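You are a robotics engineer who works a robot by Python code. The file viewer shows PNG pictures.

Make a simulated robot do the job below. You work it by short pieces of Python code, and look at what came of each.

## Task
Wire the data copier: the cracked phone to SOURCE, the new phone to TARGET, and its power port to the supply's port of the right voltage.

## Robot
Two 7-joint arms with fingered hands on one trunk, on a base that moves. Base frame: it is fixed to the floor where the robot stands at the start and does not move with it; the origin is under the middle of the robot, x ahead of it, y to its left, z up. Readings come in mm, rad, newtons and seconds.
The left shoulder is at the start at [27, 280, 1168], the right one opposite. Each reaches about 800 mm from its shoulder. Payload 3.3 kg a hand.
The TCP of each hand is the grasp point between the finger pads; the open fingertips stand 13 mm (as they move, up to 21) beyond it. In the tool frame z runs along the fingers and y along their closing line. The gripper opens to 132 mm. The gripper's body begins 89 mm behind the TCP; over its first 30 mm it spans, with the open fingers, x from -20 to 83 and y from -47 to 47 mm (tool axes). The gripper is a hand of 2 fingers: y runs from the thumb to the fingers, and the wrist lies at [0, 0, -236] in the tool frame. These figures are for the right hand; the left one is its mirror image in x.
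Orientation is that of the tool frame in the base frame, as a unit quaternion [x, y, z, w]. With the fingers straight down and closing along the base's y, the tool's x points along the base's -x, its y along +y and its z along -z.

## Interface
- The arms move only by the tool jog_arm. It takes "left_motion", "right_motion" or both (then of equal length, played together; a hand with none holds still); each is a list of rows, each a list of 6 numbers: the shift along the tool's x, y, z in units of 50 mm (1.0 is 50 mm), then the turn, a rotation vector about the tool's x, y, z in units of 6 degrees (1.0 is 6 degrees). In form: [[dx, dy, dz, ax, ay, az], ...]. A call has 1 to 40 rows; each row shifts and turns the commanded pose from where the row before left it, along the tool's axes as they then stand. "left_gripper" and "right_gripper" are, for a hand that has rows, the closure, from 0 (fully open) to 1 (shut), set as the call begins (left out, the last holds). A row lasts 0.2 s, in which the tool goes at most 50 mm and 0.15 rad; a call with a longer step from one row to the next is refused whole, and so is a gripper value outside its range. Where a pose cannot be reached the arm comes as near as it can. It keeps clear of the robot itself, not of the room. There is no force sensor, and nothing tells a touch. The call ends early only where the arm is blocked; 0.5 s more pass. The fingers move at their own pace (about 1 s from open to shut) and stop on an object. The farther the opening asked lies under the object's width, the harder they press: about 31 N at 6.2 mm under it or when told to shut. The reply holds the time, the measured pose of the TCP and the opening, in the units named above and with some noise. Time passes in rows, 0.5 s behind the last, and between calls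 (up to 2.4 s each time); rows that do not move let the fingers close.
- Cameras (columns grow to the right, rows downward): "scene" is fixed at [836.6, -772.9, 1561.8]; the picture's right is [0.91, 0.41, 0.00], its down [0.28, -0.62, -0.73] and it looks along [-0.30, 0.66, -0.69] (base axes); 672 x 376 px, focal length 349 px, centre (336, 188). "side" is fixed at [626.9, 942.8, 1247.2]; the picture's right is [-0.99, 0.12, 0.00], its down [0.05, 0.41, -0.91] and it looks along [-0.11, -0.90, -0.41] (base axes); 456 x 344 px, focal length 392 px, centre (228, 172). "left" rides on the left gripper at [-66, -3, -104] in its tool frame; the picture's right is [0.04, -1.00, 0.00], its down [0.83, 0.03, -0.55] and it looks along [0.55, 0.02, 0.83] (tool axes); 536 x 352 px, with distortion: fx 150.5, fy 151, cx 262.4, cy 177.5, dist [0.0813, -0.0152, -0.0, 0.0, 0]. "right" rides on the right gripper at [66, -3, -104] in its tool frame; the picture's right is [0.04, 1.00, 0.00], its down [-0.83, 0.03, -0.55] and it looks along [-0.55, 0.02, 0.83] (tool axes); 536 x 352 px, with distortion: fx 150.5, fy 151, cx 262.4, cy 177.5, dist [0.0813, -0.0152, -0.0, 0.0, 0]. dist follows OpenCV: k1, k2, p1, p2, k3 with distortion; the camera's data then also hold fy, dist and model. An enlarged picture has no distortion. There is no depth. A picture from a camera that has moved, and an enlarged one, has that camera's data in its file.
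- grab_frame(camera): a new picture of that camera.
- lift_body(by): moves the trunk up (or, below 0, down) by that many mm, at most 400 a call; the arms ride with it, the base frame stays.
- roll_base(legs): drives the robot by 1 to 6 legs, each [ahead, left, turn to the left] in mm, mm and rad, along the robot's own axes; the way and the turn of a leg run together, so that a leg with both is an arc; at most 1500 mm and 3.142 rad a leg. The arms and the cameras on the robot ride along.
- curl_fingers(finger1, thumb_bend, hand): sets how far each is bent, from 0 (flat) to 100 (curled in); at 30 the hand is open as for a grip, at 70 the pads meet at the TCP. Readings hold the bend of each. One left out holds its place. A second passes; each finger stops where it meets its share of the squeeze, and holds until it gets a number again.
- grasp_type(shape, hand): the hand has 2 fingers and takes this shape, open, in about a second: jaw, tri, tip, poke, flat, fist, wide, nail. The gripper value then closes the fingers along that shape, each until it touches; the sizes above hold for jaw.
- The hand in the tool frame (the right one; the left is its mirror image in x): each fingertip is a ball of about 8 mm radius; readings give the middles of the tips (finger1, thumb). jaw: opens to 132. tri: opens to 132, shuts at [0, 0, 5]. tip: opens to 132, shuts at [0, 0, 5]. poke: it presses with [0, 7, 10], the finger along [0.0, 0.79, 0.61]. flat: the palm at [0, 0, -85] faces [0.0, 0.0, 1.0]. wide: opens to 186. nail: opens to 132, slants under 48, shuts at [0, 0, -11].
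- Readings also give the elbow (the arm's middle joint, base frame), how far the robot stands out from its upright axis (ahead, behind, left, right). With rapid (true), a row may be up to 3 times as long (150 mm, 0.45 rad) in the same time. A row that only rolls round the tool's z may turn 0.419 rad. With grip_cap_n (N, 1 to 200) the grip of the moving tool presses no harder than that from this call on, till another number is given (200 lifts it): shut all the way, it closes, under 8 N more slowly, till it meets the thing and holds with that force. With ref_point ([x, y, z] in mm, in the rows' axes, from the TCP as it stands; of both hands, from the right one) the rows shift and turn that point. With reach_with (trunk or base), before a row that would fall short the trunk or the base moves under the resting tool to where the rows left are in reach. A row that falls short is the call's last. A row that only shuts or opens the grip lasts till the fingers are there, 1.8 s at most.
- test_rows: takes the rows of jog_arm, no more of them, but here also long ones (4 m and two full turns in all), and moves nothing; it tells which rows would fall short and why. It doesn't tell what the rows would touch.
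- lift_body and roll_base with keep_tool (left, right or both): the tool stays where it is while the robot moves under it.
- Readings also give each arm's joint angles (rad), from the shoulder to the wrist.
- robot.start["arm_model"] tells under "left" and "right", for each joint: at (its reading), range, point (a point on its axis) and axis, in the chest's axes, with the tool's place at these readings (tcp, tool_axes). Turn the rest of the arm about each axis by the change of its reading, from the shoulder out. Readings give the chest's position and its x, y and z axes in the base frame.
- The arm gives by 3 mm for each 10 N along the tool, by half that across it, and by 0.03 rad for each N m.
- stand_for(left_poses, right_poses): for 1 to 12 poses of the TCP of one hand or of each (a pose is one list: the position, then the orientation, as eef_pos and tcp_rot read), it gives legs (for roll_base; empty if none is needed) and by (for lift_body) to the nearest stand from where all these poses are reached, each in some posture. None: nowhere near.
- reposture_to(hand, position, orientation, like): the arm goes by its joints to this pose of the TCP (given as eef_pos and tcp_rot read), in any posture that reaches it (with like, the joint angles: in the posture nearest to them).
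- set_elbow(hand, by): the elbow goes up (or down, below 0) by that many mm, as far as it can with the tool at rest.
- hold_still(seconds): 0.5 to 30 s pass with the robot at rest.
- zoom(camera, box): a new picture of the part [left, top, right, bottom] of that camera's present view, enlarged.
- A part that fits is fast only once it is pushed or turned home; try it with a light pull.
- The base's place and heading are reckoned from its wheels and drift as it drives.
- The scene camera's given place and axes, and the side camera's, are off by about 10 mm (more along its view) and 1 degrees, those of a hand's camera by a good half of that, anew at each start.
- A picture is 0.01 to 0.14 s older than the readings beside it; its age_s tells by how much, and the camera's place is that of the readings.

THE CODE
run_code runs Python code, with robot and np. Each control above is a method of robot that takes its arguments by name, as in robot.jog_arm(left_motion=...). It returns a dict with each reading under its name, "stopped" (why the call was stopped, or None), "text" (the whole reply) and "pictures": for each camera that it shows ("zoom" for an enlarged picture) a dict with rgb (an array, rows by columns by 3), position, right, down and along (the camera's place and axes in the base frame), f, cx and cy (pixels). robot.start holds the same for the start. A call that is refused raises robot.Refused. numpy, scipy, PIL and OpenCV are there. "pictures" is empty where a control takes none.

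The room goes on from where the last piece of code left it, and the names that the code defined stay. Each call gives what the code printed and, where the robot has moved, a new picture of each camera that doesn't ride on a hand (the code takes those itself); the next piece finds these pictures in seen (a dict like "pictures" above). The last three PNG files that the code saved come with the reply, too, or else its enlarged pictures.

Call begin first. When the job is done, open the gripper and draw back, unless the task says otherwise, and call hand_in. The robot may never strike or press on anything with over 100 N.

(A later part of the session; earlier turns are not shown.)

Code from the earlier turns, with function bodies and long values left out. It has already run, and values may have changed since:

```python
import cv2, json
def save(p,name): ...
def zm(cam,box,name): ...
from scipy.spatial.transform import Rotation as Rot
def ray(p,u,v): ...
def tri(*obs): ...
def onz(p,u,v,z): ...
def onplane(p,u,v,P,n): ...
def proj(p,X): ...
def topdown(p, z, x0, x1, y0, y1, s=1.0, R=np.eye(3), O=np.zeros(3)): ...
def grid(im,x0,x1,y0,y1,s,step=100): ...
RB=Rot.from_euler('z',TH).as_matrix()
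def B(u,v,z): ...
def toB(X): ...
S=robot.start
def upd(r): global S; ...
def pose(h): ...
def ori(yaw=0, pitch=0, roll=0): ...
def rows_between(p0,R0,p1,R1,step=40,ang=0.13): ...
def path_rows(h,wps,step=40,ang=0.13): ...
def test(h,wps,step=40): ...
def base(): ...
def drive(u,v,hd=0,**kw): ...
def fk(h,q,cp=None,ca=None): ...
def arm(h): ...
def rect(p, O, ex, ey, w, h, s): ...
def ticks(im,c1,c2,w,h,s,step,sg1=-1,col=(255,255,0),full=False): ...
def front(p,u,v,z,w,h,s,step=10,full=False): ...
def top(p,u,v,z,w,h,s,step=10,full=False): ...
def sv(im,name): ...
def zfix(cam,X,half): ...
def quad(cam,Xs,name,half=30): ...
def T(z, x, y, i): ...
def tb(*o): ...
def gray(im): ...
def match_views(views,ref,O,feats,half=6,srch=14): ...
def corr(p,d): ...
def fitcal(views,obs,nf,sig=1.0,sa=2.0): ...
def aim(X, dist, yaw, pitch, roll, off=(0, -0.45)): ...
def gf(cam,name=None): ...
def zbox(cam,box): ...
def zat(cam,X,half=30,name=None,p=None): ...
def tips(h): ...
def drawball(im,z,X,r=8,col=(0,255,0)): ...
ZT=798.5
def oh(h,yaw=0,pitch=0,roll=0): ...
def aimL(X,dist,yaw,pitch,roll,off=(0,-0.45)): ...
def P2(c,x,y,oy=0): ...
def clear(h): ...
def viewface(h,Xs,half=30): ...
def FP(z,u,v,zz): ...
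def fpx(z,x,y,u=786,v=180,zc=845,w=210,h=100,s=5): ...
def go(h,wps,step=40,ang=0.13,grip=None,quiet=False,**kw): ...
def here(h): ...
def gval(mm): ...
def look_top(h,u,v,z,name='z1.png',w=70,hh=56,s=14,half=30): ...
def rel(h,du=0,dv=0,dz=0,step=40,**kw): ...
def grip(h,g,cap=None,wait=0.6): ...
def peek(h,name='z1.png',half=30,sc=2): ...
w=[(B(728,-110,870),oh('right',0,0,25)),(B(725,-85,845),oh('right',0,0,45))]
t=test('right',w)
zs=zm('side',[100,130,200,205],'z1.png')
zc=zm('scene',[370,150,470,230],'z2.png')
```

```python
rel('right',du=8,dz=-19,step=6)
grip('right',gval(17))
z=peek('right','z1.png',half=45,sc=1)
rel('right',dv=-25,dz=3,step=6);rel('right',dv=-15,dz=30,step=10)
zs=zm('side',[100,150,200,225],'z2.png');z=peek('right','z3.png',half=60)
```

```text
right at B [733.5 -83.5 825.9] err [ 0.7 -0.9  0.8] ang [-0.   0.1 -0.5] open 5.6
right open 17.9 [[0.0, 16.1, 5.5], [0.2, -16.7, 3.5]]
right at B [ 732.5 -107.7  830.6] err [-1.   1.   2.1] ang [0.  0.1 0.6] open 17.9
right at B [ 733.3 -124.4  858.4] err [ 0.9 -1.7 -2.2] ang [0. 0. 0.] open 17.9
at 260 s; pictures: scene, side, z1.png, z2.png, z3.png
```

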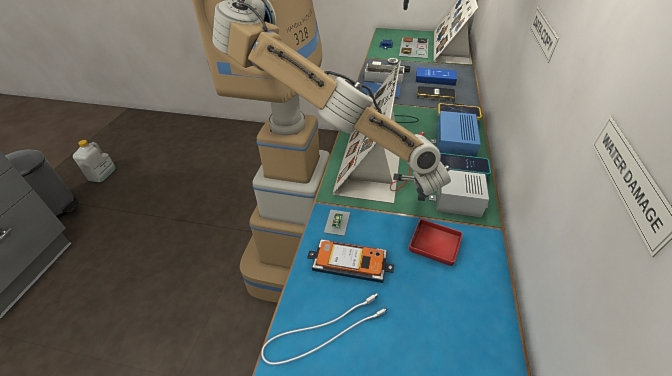

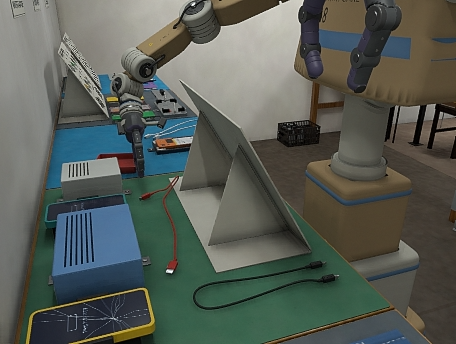

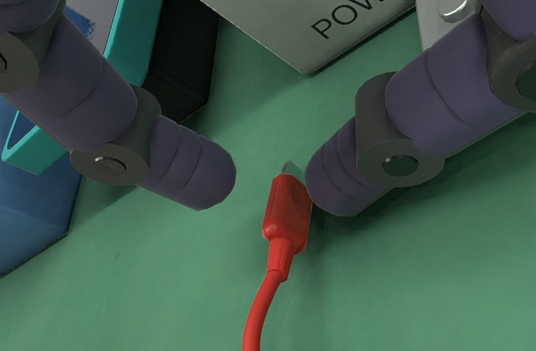

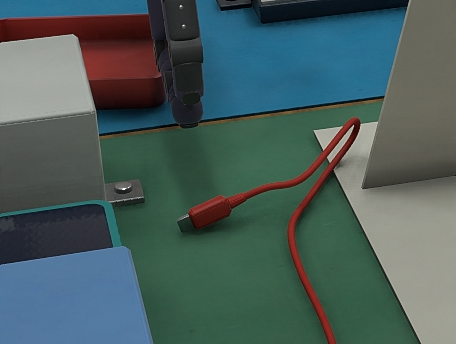

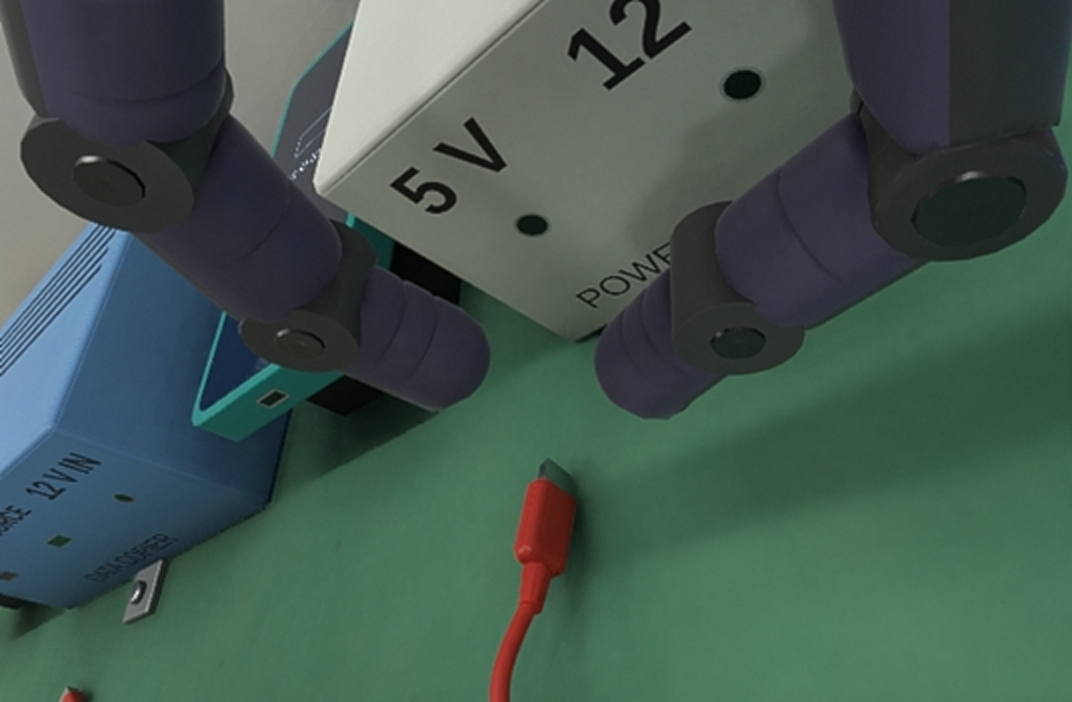

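```python
go('right',[(B(742,-125,885),oh('right',0,0,25)),(B(745,-70,875),oh('right',0,0,0))],step=15,grip=gval(60));arm('right');clear('right');upd(robot.hold_still(seconds=0.6))
zz,f=look_top('right',725,-70,ZT+7,'z1.png',w=100,hh=80,s=10,half=40)
p=gf('right');sv(cv2.resize(p['rgb'][::-1,::-1],None,fx=2,fy=2,interpolation=cv2.INTER_CUBIC),'r.png')
zc=zm('scene',[370,150,470,230],'z2.png')
```

```text
right at B [745.2 -68.7 877.2] err [0.2 1.3 2.2] ang [ 0.5 -0.  -0.4] open 59.8
right q [1.449, -0.201, -2.386, 0.489, -0.995, 0.599, 0.934] elbow [ 541. -129. 1244.] j5 [ 708.  -46. 1173.] wrist [ 741.  -69. 1114.] chest [ 249.   75. 1300.]
 card clearance upper,fore,j5,wrist,hand [192, 132, 130, 121, 97] cam 26
at 263 s; pictures: scene, side, z1.png, r.png, z2.png
```

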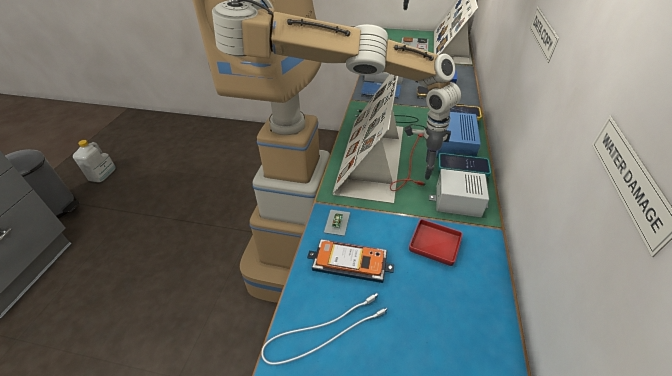

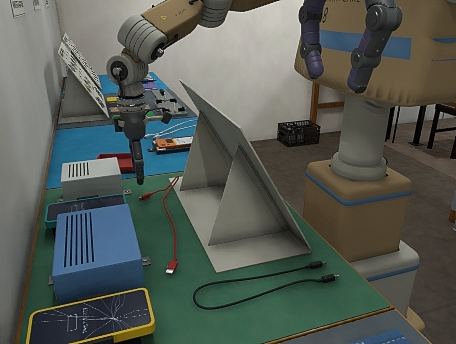

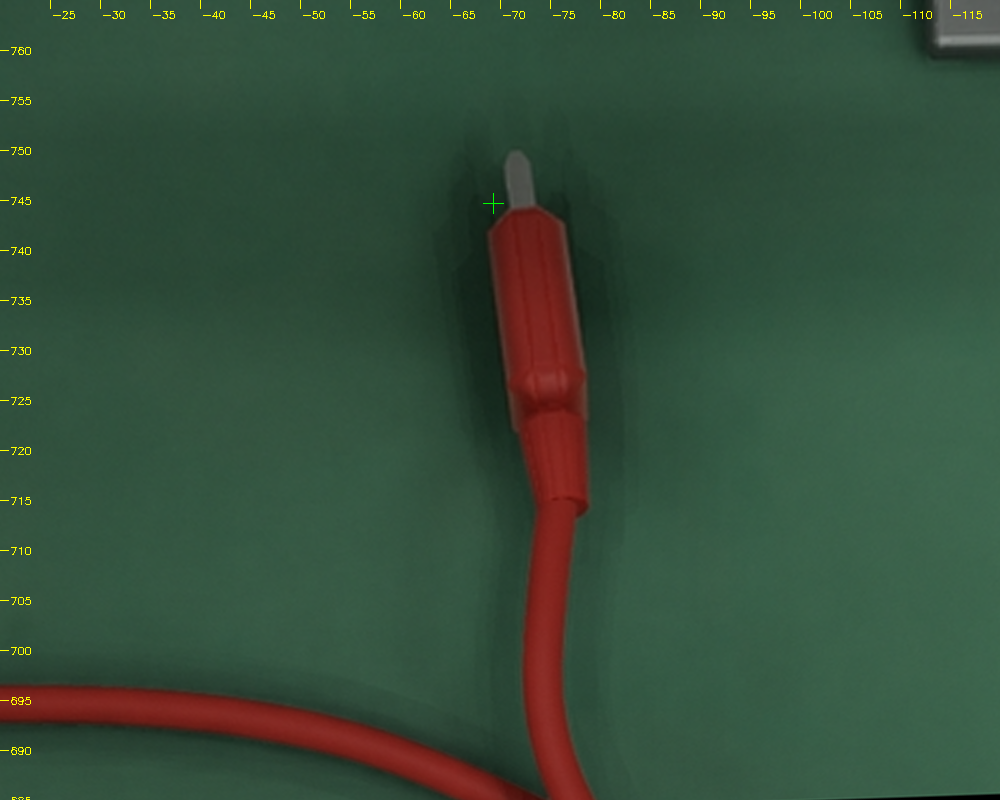

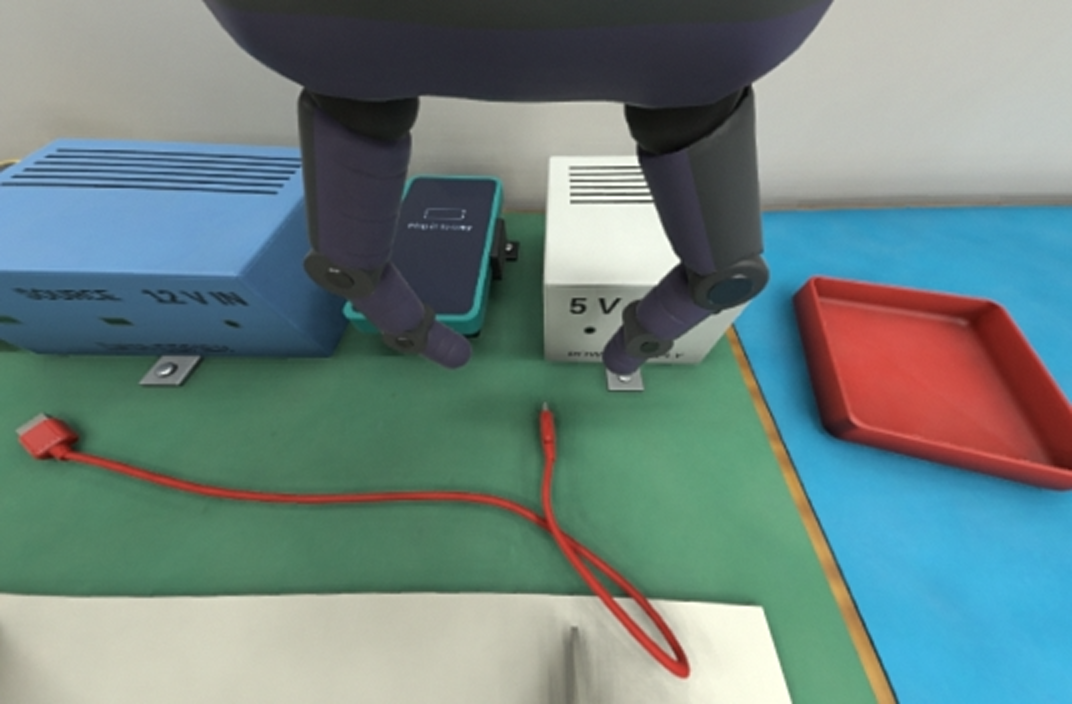

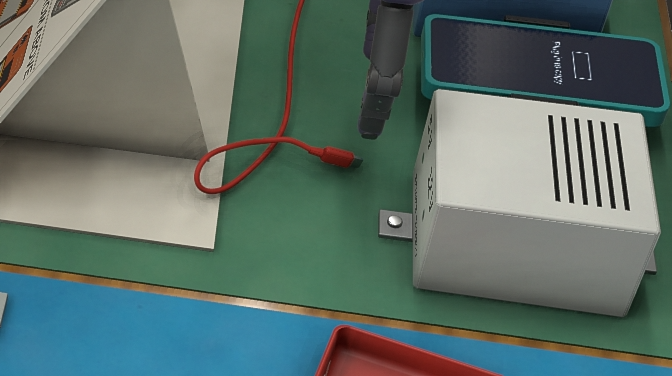

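```python
go('right',[(B(745,-150,950),oh('right',0)),(B(720,-200,1160),oh('right',0)),(B(640,-230,1180),oh('right',0))],grip=gval(60))
drive(262,-60);print(here('left'))
upd(robot.grasp_type(shape='nail',hand='left'))
w=[(B(740,300,1150),oh('left',20)),(B(740,230,950),oh('left',50)),(B(735,215,870),oh('left',55))]
t=test('left',w);print(t)
go('left',w,grip=gval(44));arm('left');clear('left');upd(robot.hold_still(seconds=0.6))
zz,f=look_top('left',730,215,ZT+8,'z1.png',w=100,hh=80,s=10,half=35)
```

```text
right at B [ 640.6 -230.4 1180.4] err [ 0.6 -0.4  0.4] ang [-0.1  0.  -0. ] open 59.8
base B [259.8 -55.4   0. ] hd -0.3
[ 622.114  332.503 1185.1  ]
every row is in reach
left fingertips at the last pose, as now bent (base frame): [[740.0, 339.0, 865.0], [604.0, 396.0, 865.0]]
left at B [735.3 215.  869.4] err [ 0.3 -0.  -0.6] ang [ 0.4 -0.1 -0. ] open 42.0
left q [1.541, 0.335, -2.154, 1.084, -1.016, 0.225, 1.791] elbow [ 567.  294. 1274.] j5 [ 719.  205. 1179.] wrist [ 731.  216. 1110.] chest [ 268.  -59. 1299.]
 card clearance upper,fore,j5,wrist,hand [216, 147, 120, 110, 87] cam 52
at 273 s; pictures: scene, side, z1.png
```

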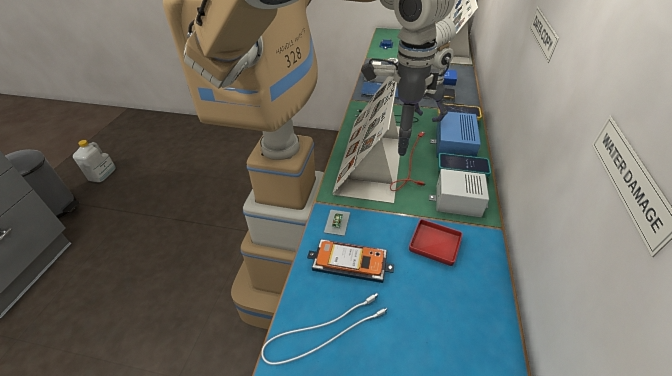

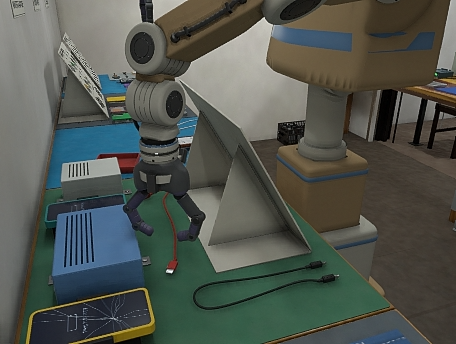

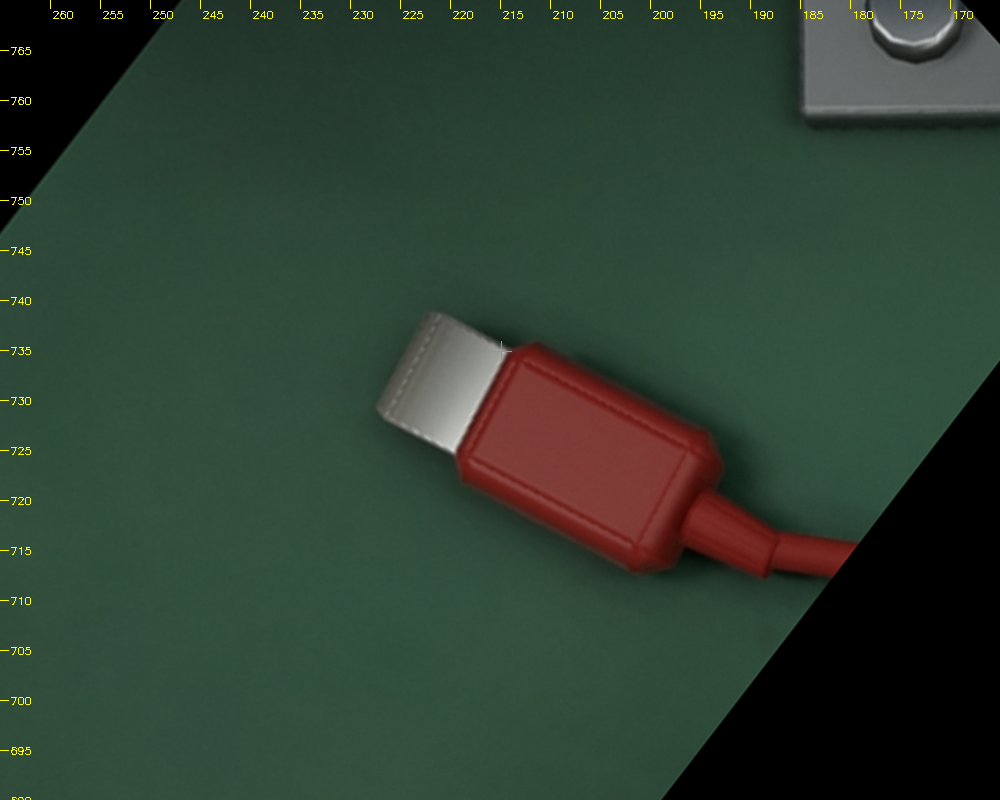

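```python
rel('left',du=-15,dz=45)
def fingerview(h):
    z=zbox(h,[262.4-165,105,262.4+165,322]);P,R=pose(h);sx=-1 if h=='left' else 1
    return ticks(rect(z,P+R@np.array([sx*11,0,-35]),R[:,1],-R[:,2],190,110,4),0,35,190,110,4,10,sg1=1)
ims=[]
grip('left',gval(26));ims.append(fingerview('left'))
upd(robot.grasp_type(shape='jaw',hand='left'));grip('left',gval(24));upd(robot.hold_still(seconds=1));ims.append(fingerview('left'))
sv(np.vstack(ims),'z1.png');print(here('left'))
```

```text
left at B [720.8 217.3 914.8] err [0.8 2.2 0.2] ang [ 0.   0.  -0.1] open 42.0
left open 25.2 [[0.1, 21.6, -11.1], [0.2, -20.5, -11.9]]
left open 23.4 [[0.4, 20.2, 5.4], [-0.3, -21.0, 4.4]]
[721.039 217.284 914.7  ]
at 281 s; pictures: scene, side, z1.png
```

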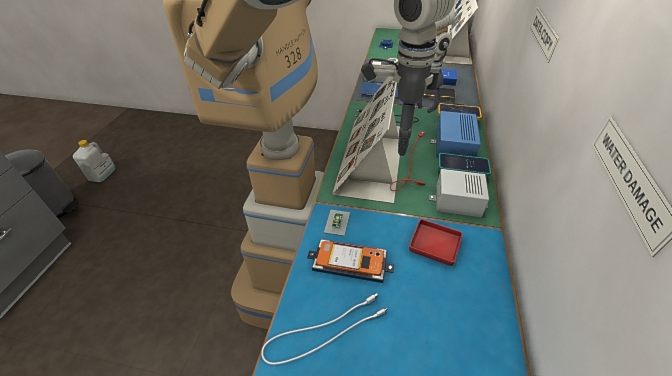

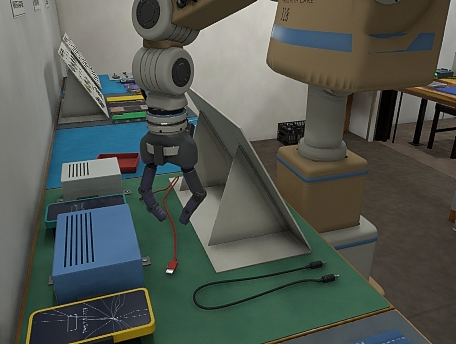

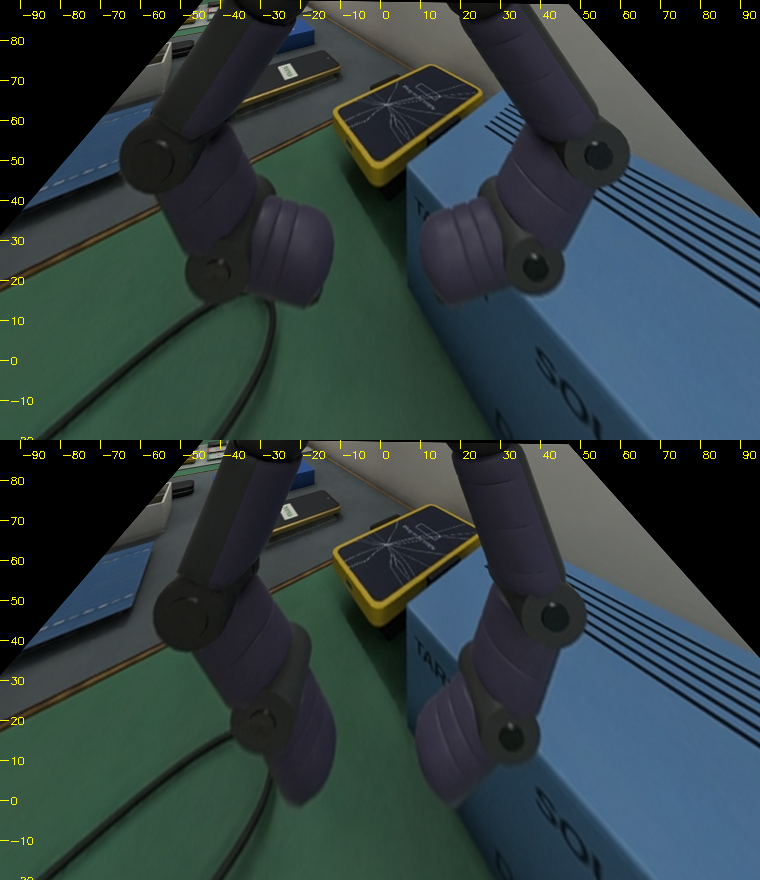

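```python
go('left',[(B(724.5,206,850),oh('left',61.5))],step=20);arm('left');clear('left')
go('left',[(B(724.5,206,822),oh('left',61.5))],step=8);arm('left');clear('left')
zz,f=look_top('left',725,207,ZT+8,'z1.png',w=70,hh=56,s=12)
zs=zm('side',[110,190,230,290],'z2.png')
```

```text
left at B [721.3 204.1 848.9] err [-3.2 -1.9 -1.1] ang [-0.   0.4  0. ] open 23.3
left q [1.492, 0.332, -2.129, 1.103, -1.004, 0.182, 1.925] elbow [ 566.  292. 1258.] j5 [ 711.  198. 1158.] wrist [ 721.  206. 1089.] chest [ 268.  -60. 1297.]
 card clearance upper,fore,j5,wrist,hand [201, 127, 105, 97, 71] cam 46
left at B [725.6 207.3 823.5] err [1.1 1.3 1.5] ang [-0.2 -0.2  0.2] open 23.3
left q [1.422, 0.293, -2.149, 0.995, -0.955, 0.187, 1.885] elbow [ 565.  282. 1238.] j5 [ 712.  198. 1131.] wrist [ 722.  207. 1062.] chest [ 268.  -59. 1297.]
 card clearance upper,fore,j5,wrist,hand [180, 106, 102, 95, 71] cam 44
at 283 s; pictures: scene, side, z1.png, z2.png
```

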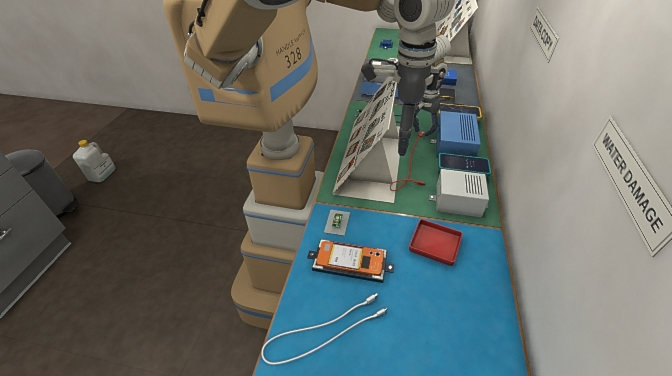

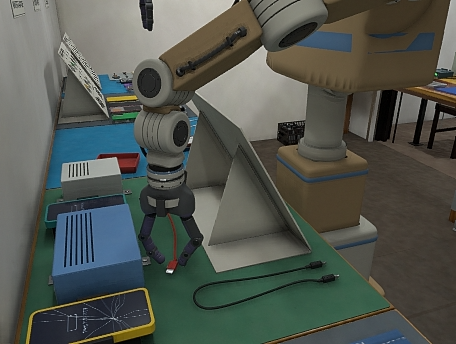

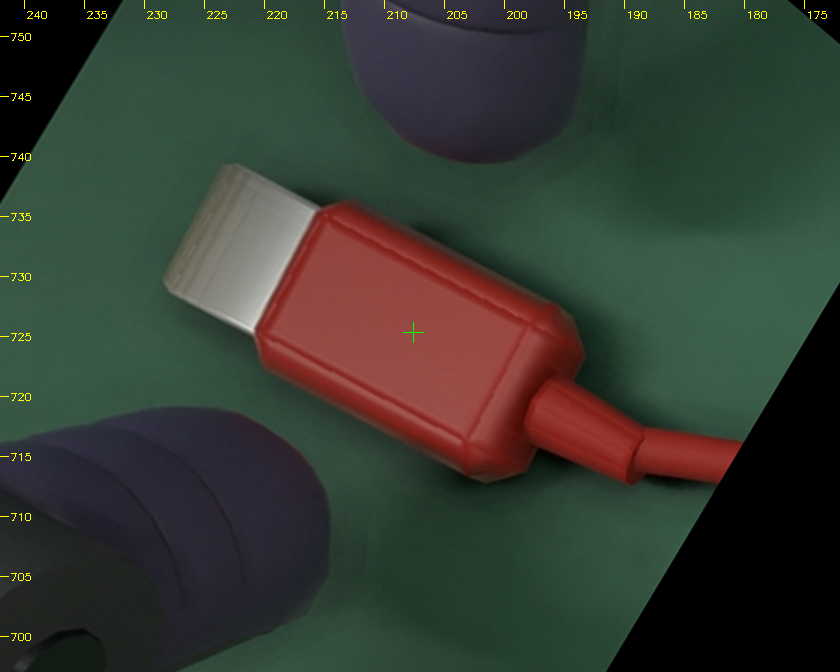

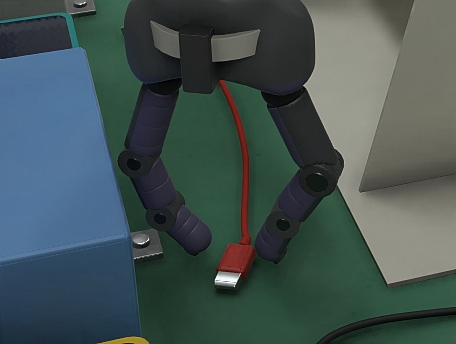

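```python
def jog(h,du=0,dv=0,dz=0,rot=(0,0,0),n=None,step=8,grip=None,ref=None,**kw):
    # pure relative move in bench axes; rot = rotation vector (deg) about u,v,z through ref (tool frame) or TCP
    P,R=pose(h);dR=Rot.from_rotvec(RB@np.radians(rot)).as_matrix();R1=dR@R;P1=P+B(du,dv,dz)
    if ref is not None: P1=P1+R@np.array(ref)-R1@np.array(ref)
    rows=rows_between(P,R,P1,R1,step,0.06)
    k={h+'_motion':rows};k.update(kw)
    if grip is not None:k[h+'_gripper']=grip
    r=upd(robot.jog_arm(**k))
    extra=[l for l in r['text'].split('\n') if l.split(':')[0] not in r]
    if extra: print('NOTE',extra)
    return r
def cbox(h):
    return [262.4-45.7,168-30,262.4+45.7,168+30]
def shift(a,b,box):
    x0,y0,x1,y1=box;t=gray(a['rgb'])[y0:y1,x0:x1];m=cv2.matchTemplate(gray(b['rgb']),t,cv2.TM_CCOEFF_NORMED);_,mx,_,(x,y)=cv2.minMaxLoc(m)
    try:
        dx=(m[y,x-1]-m[y,x+1])/(2*(m[y,x-1]-2*m[y,x]+m[y,x+1]));dy=(m[y-1,x]-m[y+1,x])/(2*(m[y-1,x]-2*m[y,x]+m[y+1,x]))
    except: dx=dy=0
    return round(float(x+dx-x0),2),round(float(y+dy-y0),2),round(mx,2)
jog('left',dz=-6,step=3)
a=zbox('left',cbox('left'));uv=proj(a,B(725,207,ZT+8)).astype(int);bx=(uv[0]-45,uv[1]-70,uv[0]+45,uv[1]+90)
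print(here('left'))
for i in range(5):
    jog('left',dz=-1.5);upd(robot.hold_still(seconds=0.5));b=zbox('left',cbox('left'));s_=shift(a,b,bx);print(here('left'),s_,S['left_fingertips']);a=b
    if abs(s_[1])<2.5:break
sv(cv2.resize(b['rgb'][::-1,::-1],None,fx=2,fy=2,interpolation=cv2.INTER_CUBIC),'z1.png')
```

```text
[724.542 206.593 816.8  ]
[726.484 206.579 815.   ] (1.94, 5.84, 0.99) [[0.4, 20.2, 5.4], [-0.3, -21.0, 4.4]]
[726.611 207.165 814.2  ] (1.74, -1.17, 0.99) [[0.4, 20.2, 5.4], [-0.3, -21.0, 4.4]]
at 286 s; pictures: scene, side, z1.png
```

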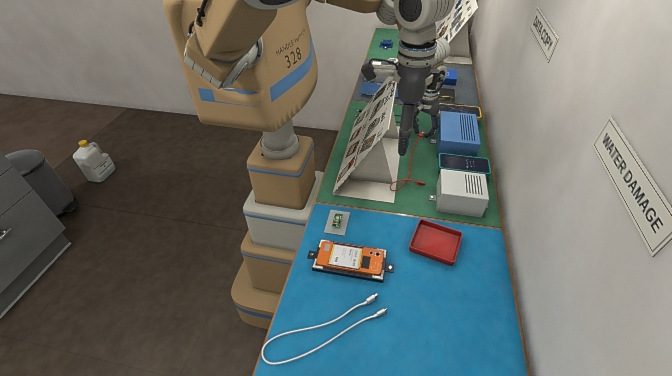

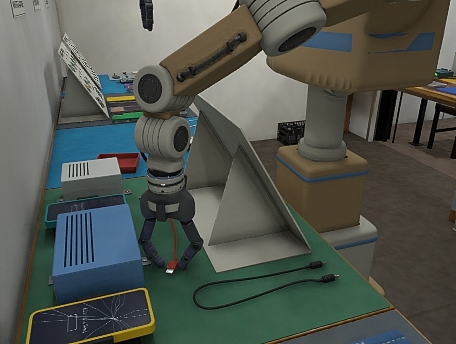

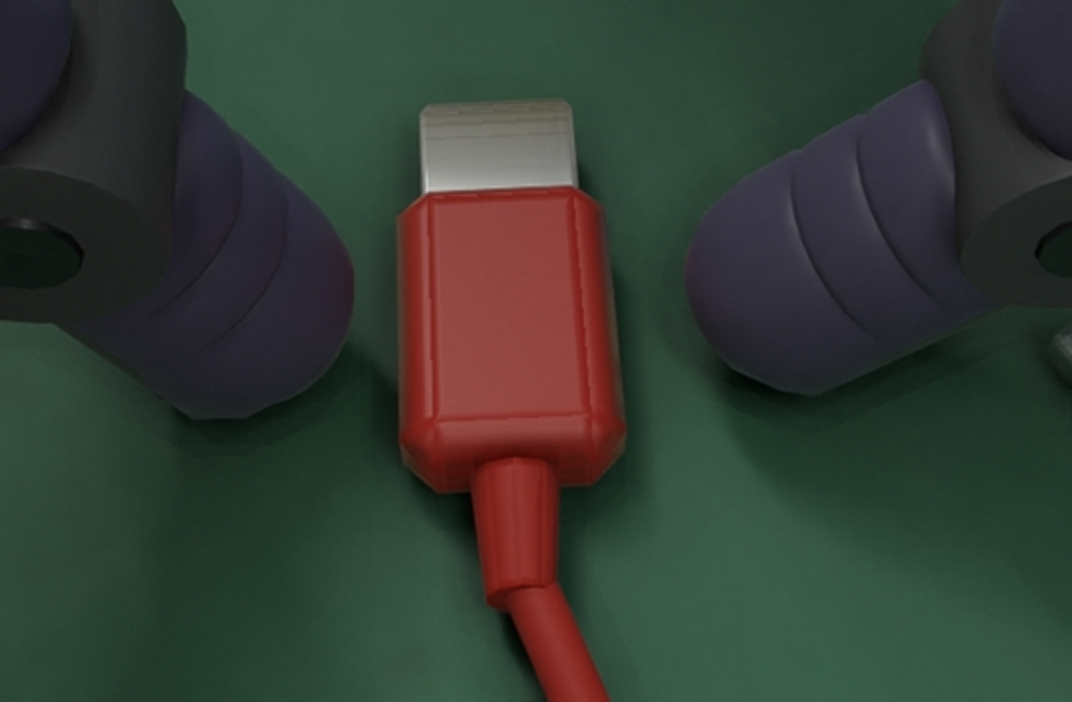

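```python
for i in range(3):
    jog('left',dz=-1.3);upd(robot.hold_still(seconds=0.5));b=zbox('left',cbox('left'));s_=shift(a,b,bx);print(here('left'),s_,S['left_fingertips'],S['left_opening']);a=b
sv(cv2.resize(b['rgb'][::-1,::-1],None,fx=2,fy=2,interpolation=cv2.INTER_CUBIC),'z1.png')
zs=zm('side',[135,228,211,285],'z2.png')
```

```text
[725.885 207.119 815.4  ] (4.05, 1.82, 1.0) [[0.1, 20.2, 4.3], [-0.1, -19.7, 4.7]] 25.3
[726.407 206.698 815.5  ] (4.21, -0.31, 0.99) [[0.1, 20.2, 4.3], [-0.1, -21.0, 5.4]] 24.3
[726.407 206.698 815.9  ] (-0.38, -1.41, 0.99) [[0.1, 20.2, 4.3], [-0.1, -21.0, 5.4]] 22.0
at 289 s; pictures: scene, side, z1.png, z2.png
```

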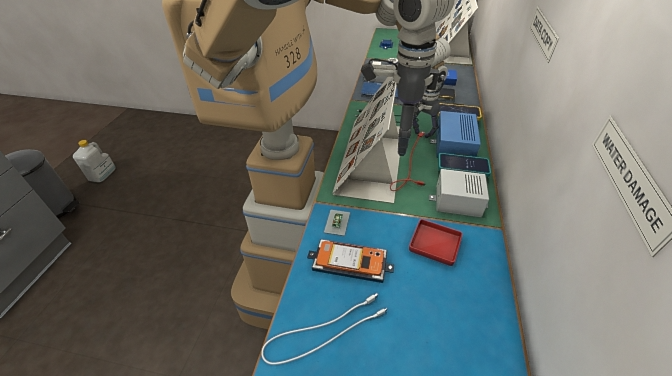

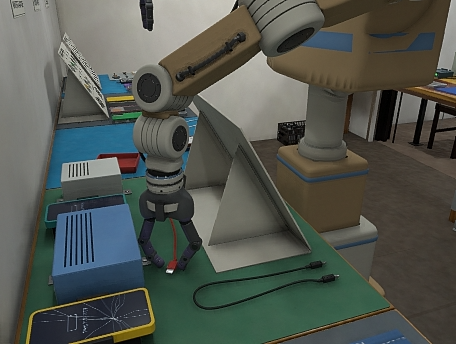

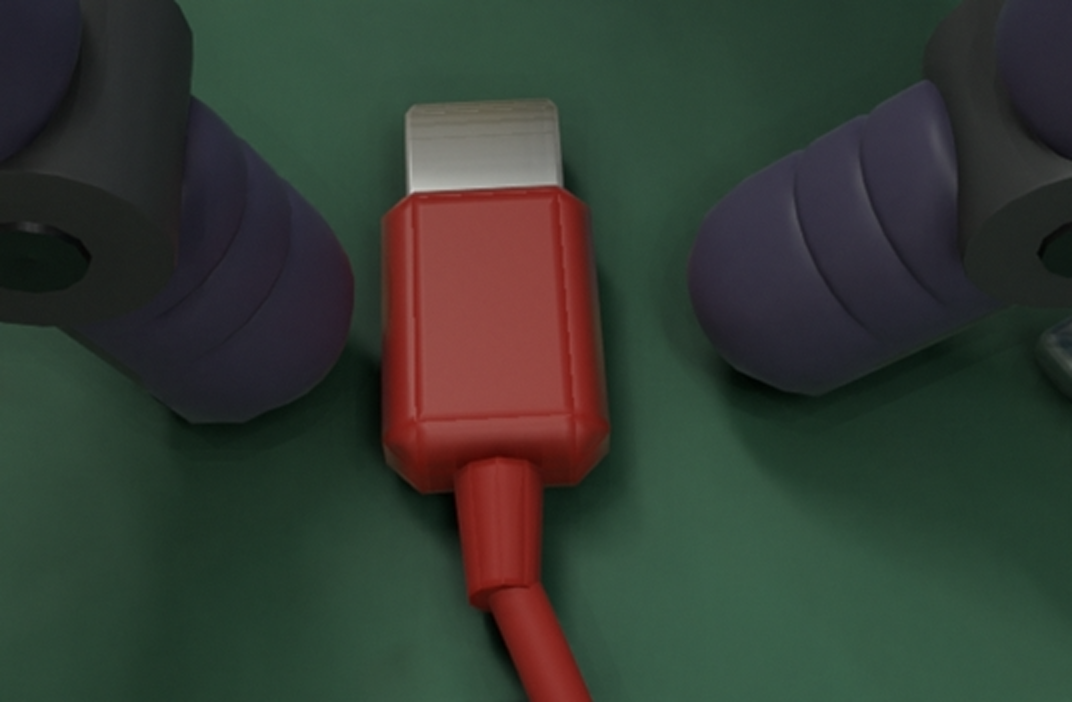

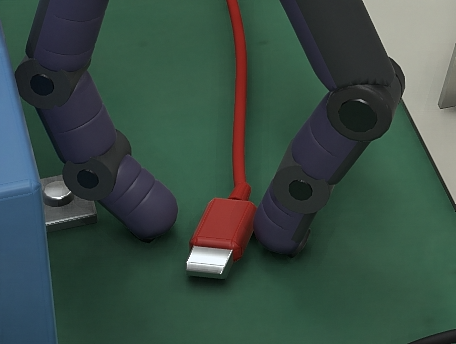

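```python
ZL=802.
jog('left',dz=4.5,du=-1);print(here('left'))
grip('left',1,cap=10)
z1=zbox('left',cbox('left'))
jog('left',dz=24,step=6);upd(robot.hold_still(seconds=0.5));print(here('left'),S['left_opening'],S['left_fingertips'])
z2=zbox('left',cbox('left'))
sv(np.hstack([z1['rgb'][::-1,::-1],z2['rgb'][::-1,::-1]]),'z1.png')
zs=zm('side',[135,218,211,275],'z2.png')
```

```text
[725.604 206.771 815.3  ]
left open 14.8 [[-0.4, 14.6, 4.3], [0.4, -12.7, 4.0]]
[725.659 206.554 837.2  ] 14.4 [[-0.4, 14.6, 3.8], [0.4, -12.7, 4.0]]
at 293 s; pictures: scene, side, z1.png, z2.png
```

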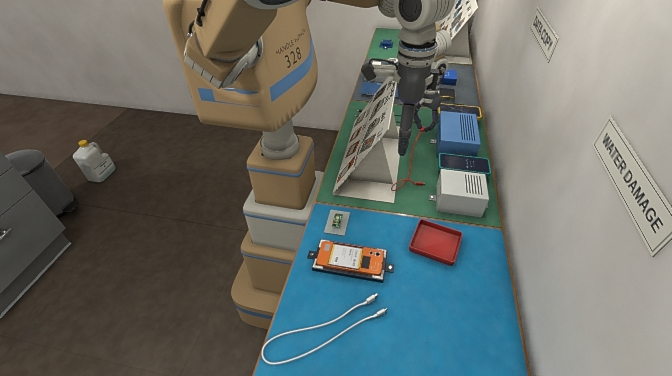

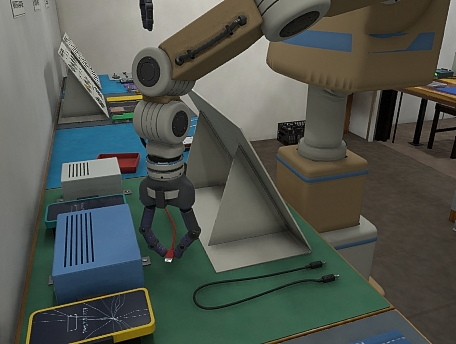

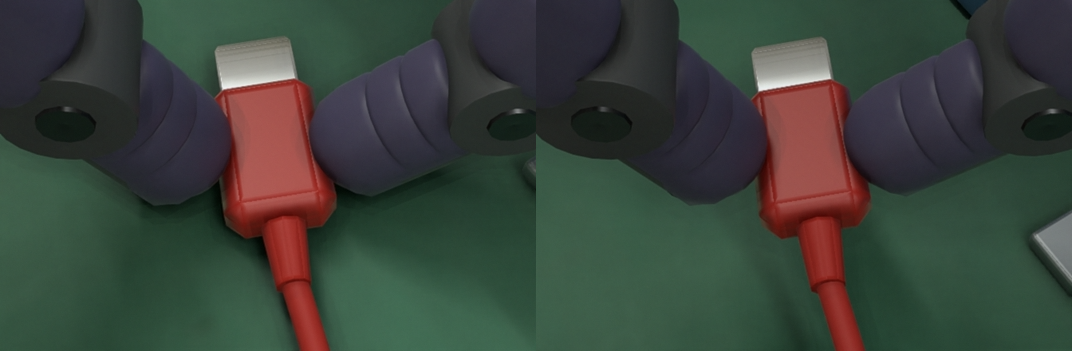

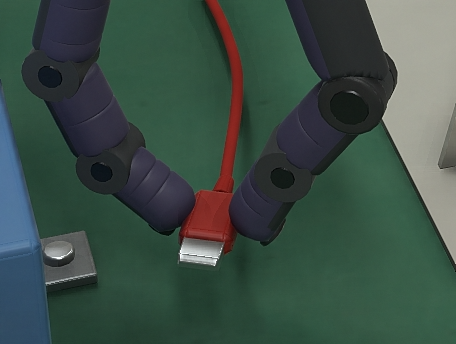

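```python
grip('left',1,cap=20)
z3=zbox('left',cbox('left'))
w=[(B(725,200,850),oh('left',45)),(B(745,173,850),oh('left',-3))]
go('left',w,step=10,ang=0.08);arm('left');clear('left')
z4=zbox('left',cbox('left'))
sv(np.hstack([z3['rgb'][::-1,::-1],z4['rgb'][::-1,::-1]]),'z1.png')
w=[(B(715,-260,1160),oh('right',60,10)),(B(712,-200,950),oh('right',88,25)),(B(712,-80,880),oh('right',88,25))]
print(test('right',w))
```

```text
left open 0.0 [[-0.3, 5.8, 4.5], [0.6, -5.9, 4.8]]
left at B [744.1 173.9 850.5] err [-0.9  0.9  0.5] ang [0.  0.  0.1] open 0.0
left q [1.51, 0.168, -2.258, 0.942, -0.935, 0.326, 0.864] elbow [ 573.  246. 1259.] j5 [ 722.  159. 1158.] wrist [ 741.  173. 1091.] chest [ 268.  -61. 1296.]
 card clearance upper,fore,j5,wrist,hand [197, 133, 124, 117, 93] cam 23
every row is in reach
right fingertips at the last pose, as now bent (base frame): [[675.0, 69.0, 876.0], [751.0, 82.0, 877.0]]
at 298 s; pictures: scene, side, z1.png
```

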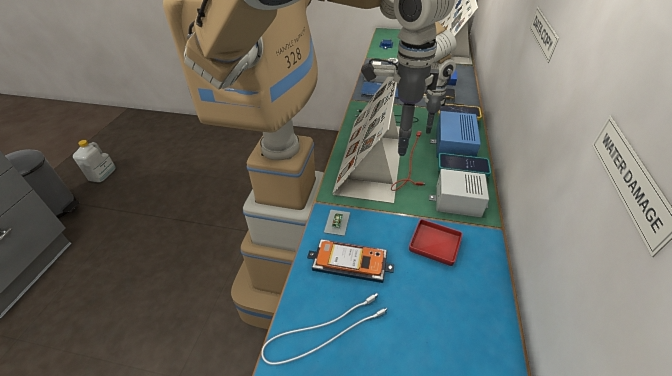

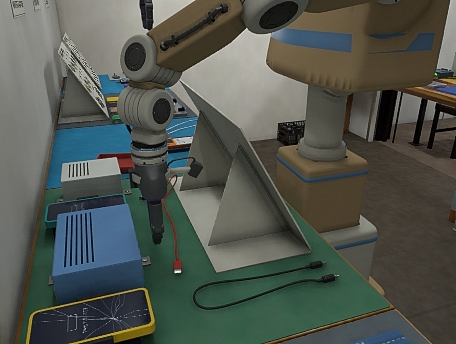

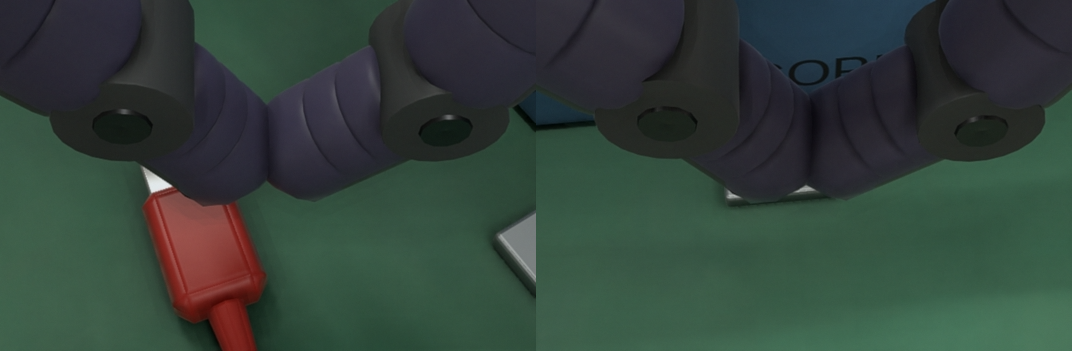

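```python
go('left',[(B(725,205,890),oh('left',65))],step=20)
upd(robot.grasp_type(shape='nail',hand='left'));grip('left',gval(40))
zz,f=look_top('left',718,210,ZL+9,'z1.png',w=100,hh=80,s=10,half=35)
```

```text
left at B [726.6 204.1 889.5] err [ 1.6 -0.9 -0.5] ang [-0.2 -0.4  0.2] open 0.0
left open 37.4 [[0.4, 27.1, -11.3], [0.2, -27.9, -10.9]]
at 305 s; pictures: scene, side, z1.png
```

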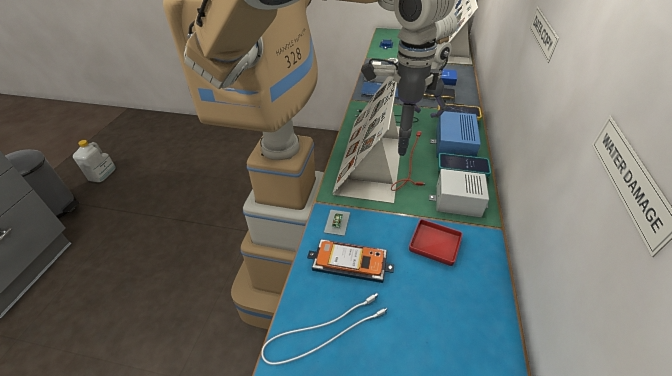

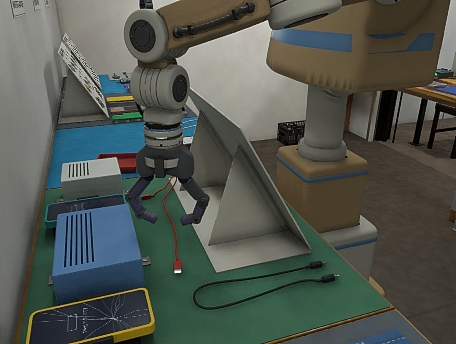

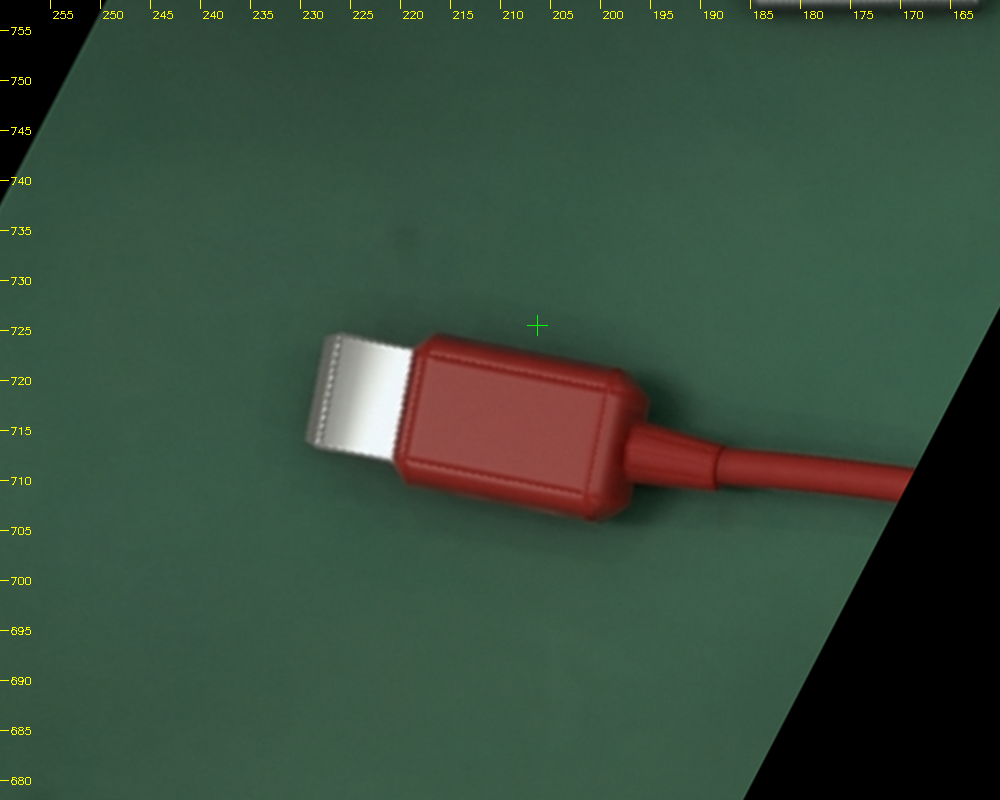

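```python
grip('left',gval(25))
go('left',[(B(715.5,209,870),oh('left',78.7)),(B(715.5,209,830),oh('left',78.7))],step=15);arm('left');clear('left')
go('left',[(B(715.5,209,812),oh('left',78.7))],step=8);arm('left');clear('left')
zz,f=look_top('left',716,209,ZL+9,'z1.png',w=70,hh=56,s=12)
zs=zm('side',[135,228,211,285],'z2.png');zs=zm('side',[110,30,290,170],'z3.png')
```

```text
left open 25.1 [[1.1, 19.3, -10.6], [0.0, -20.8, -10.7]]
left at B [716.5 206.8 829. ] err [ 1.  -2.2 -1. ] ang [-0.3  0.2 -0.4] open 25.1
left q [1.326, 0.37, -1.833, 1.009, -1.148, -0.012, 2.037] elbow [ 556.  301. 1221.] j5 [ 714.  210. 1139.] wrist [ 714.  209. 1068.] chest [ 268.  -59. 1297.]
 card clearance upper,fore,j5,wrist,hand [172, 107, 95, 87, 62] cam 59
left at B [714.9 209.9 811.8] err [-0.6  0.9 -0.2] ang [ 0.4 -0.2  0.1] open 25.1
left q [1.292, 0.356, -1.841, 0.969, -1.115, -0.028, 2.026] elbow [ 555.  297. 1211.] j5 [ 712.  211. 1123.] wrist [ 712.  209. 1053.] chest [ 269.  -59. 1297.]
 card clearance upper,fore,j5,wrist,hand [163, 94, 91, 83, 60] cam 57
at 309 s; pictures: scene, side, z1.png, z2.png, z3.png
```

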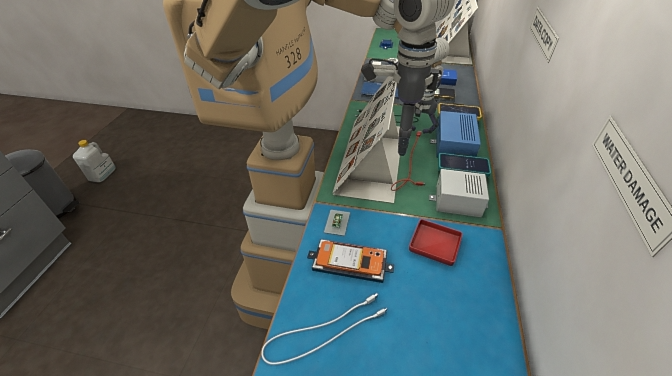

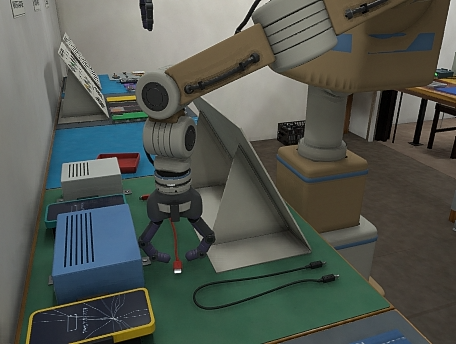

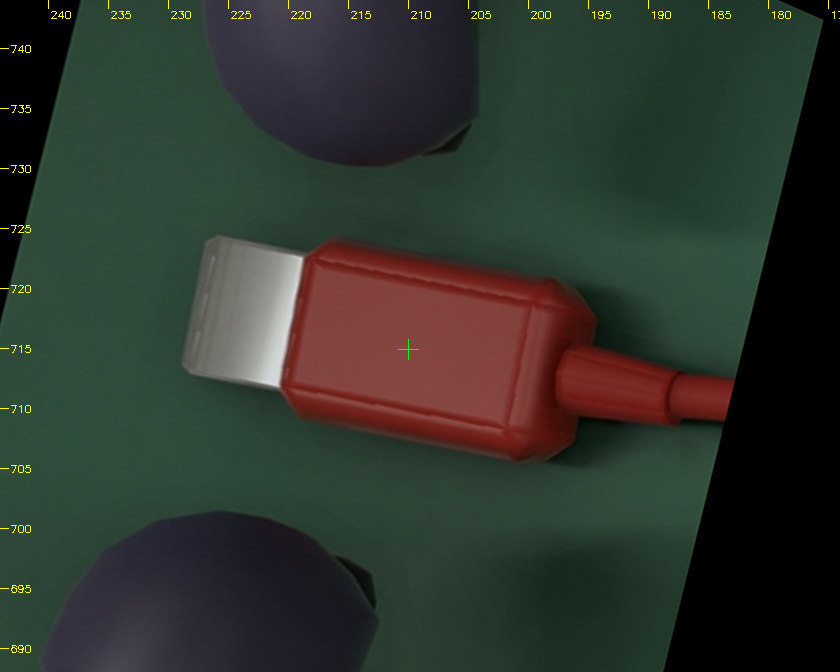

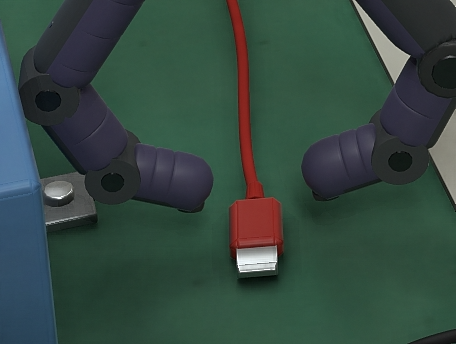

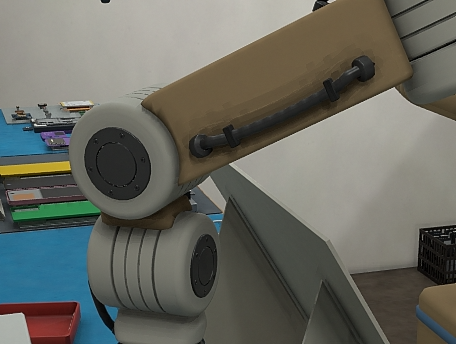

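```python
jog('left',dz=-9,step=4);print(here('left'),S['left_fingertips'])
for i in range(3):
    jog('left',dz=-1.5);print(here('left'),S['left_fingertips'])
grip('left',1,cap=5)
z1=zbox('left',cbox('left'));s1=zbox('side',[145,232,221,289])
jog('left',dz=16,step=8);upd(robot.hold_still(seconds=0.5));print(here('left'),S['left_opening'],S['left_fingertips'])
z2=zbox('left',cbox('left'));s2=zbox('side',[145,232,221,289])
sv(np.hstack([z1['rgb'][::-1,::-1],z2['rgb'][::-1,::-1]]),'z1.png');sv(np.hstack([s1['rgb'],s2['rgb']]),'z2.png')
```

```text
[713.324 210.062 803.7  ] [[0.2, 20.7, -9.6], [0.0, -20.8, -10.7]]
[714.164 208.753 801.1  ] [[0.2, 20.7, -9.6], [0.0, -20.8, -10.7]]
[715.223 209.853 800.   ] [[0.2, 20.7, -9.6], [0.0, -20.8, -10.7]]
[713.613 210.92  798.2  ] [[0.2, 20.7, -9.6], [0.0, -20.8, -10.7]]
left open 12.2 [[-0.1, 13.1, -11.6], [0.1, -16.1, -11.4]]
[712.911 210.05  814.2  ] 12.1 [[-0.1, 13.1, -11.6], [0.1, -16.1, -11.4]]
at 314 s; pictures: scene, side, z1.png, z2.png
```

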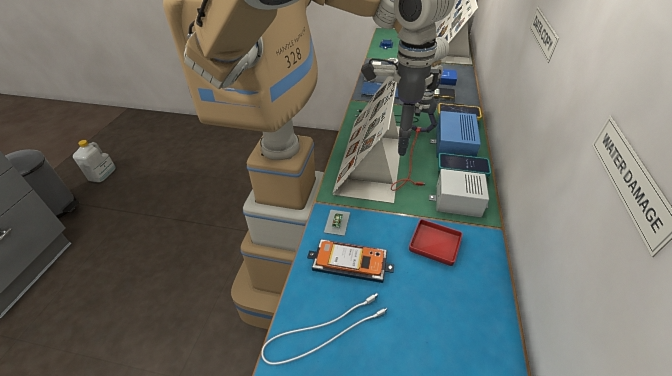

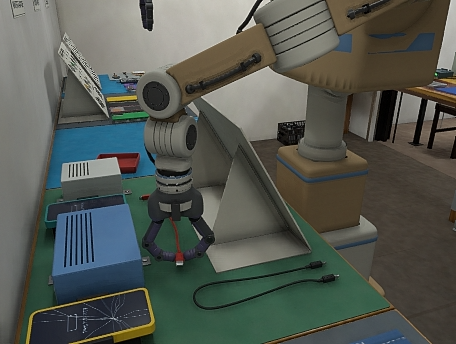

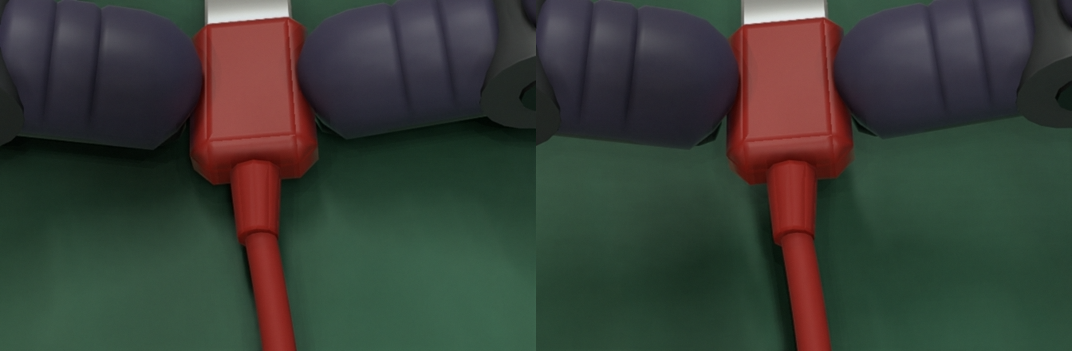

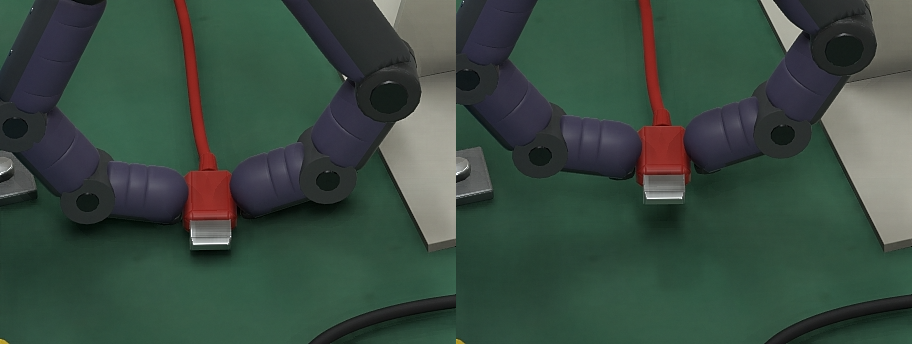

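```python
def hz(h,dz=-8,dx=0):
    P,R=pose(h);return zat(h,P+R@np.array([dx,0,dz]),30)
ims=[];ss=[]
for cap in (10,15):
    grip('left',1,cap=cap,wait=1.5);ims.append(hz('left')['rgb'][::-1,::-1]);ss.append(zbox('side',[145,232,221,289])['rgb'])
sv(np.hstack(ims),'z1.png');sv(np.hstack(ss),'z2.png')
```

```text
left open 10.2 [[-0.1, 12.5, -9.2], [0.5, -14.6, -11.9]]
left open 10.2 [[-0.1, 12.5, -9.2], [0.5, -15.2, -12.3]]
at 318 s; pictures: scene, side, z1.png, z2.png
```

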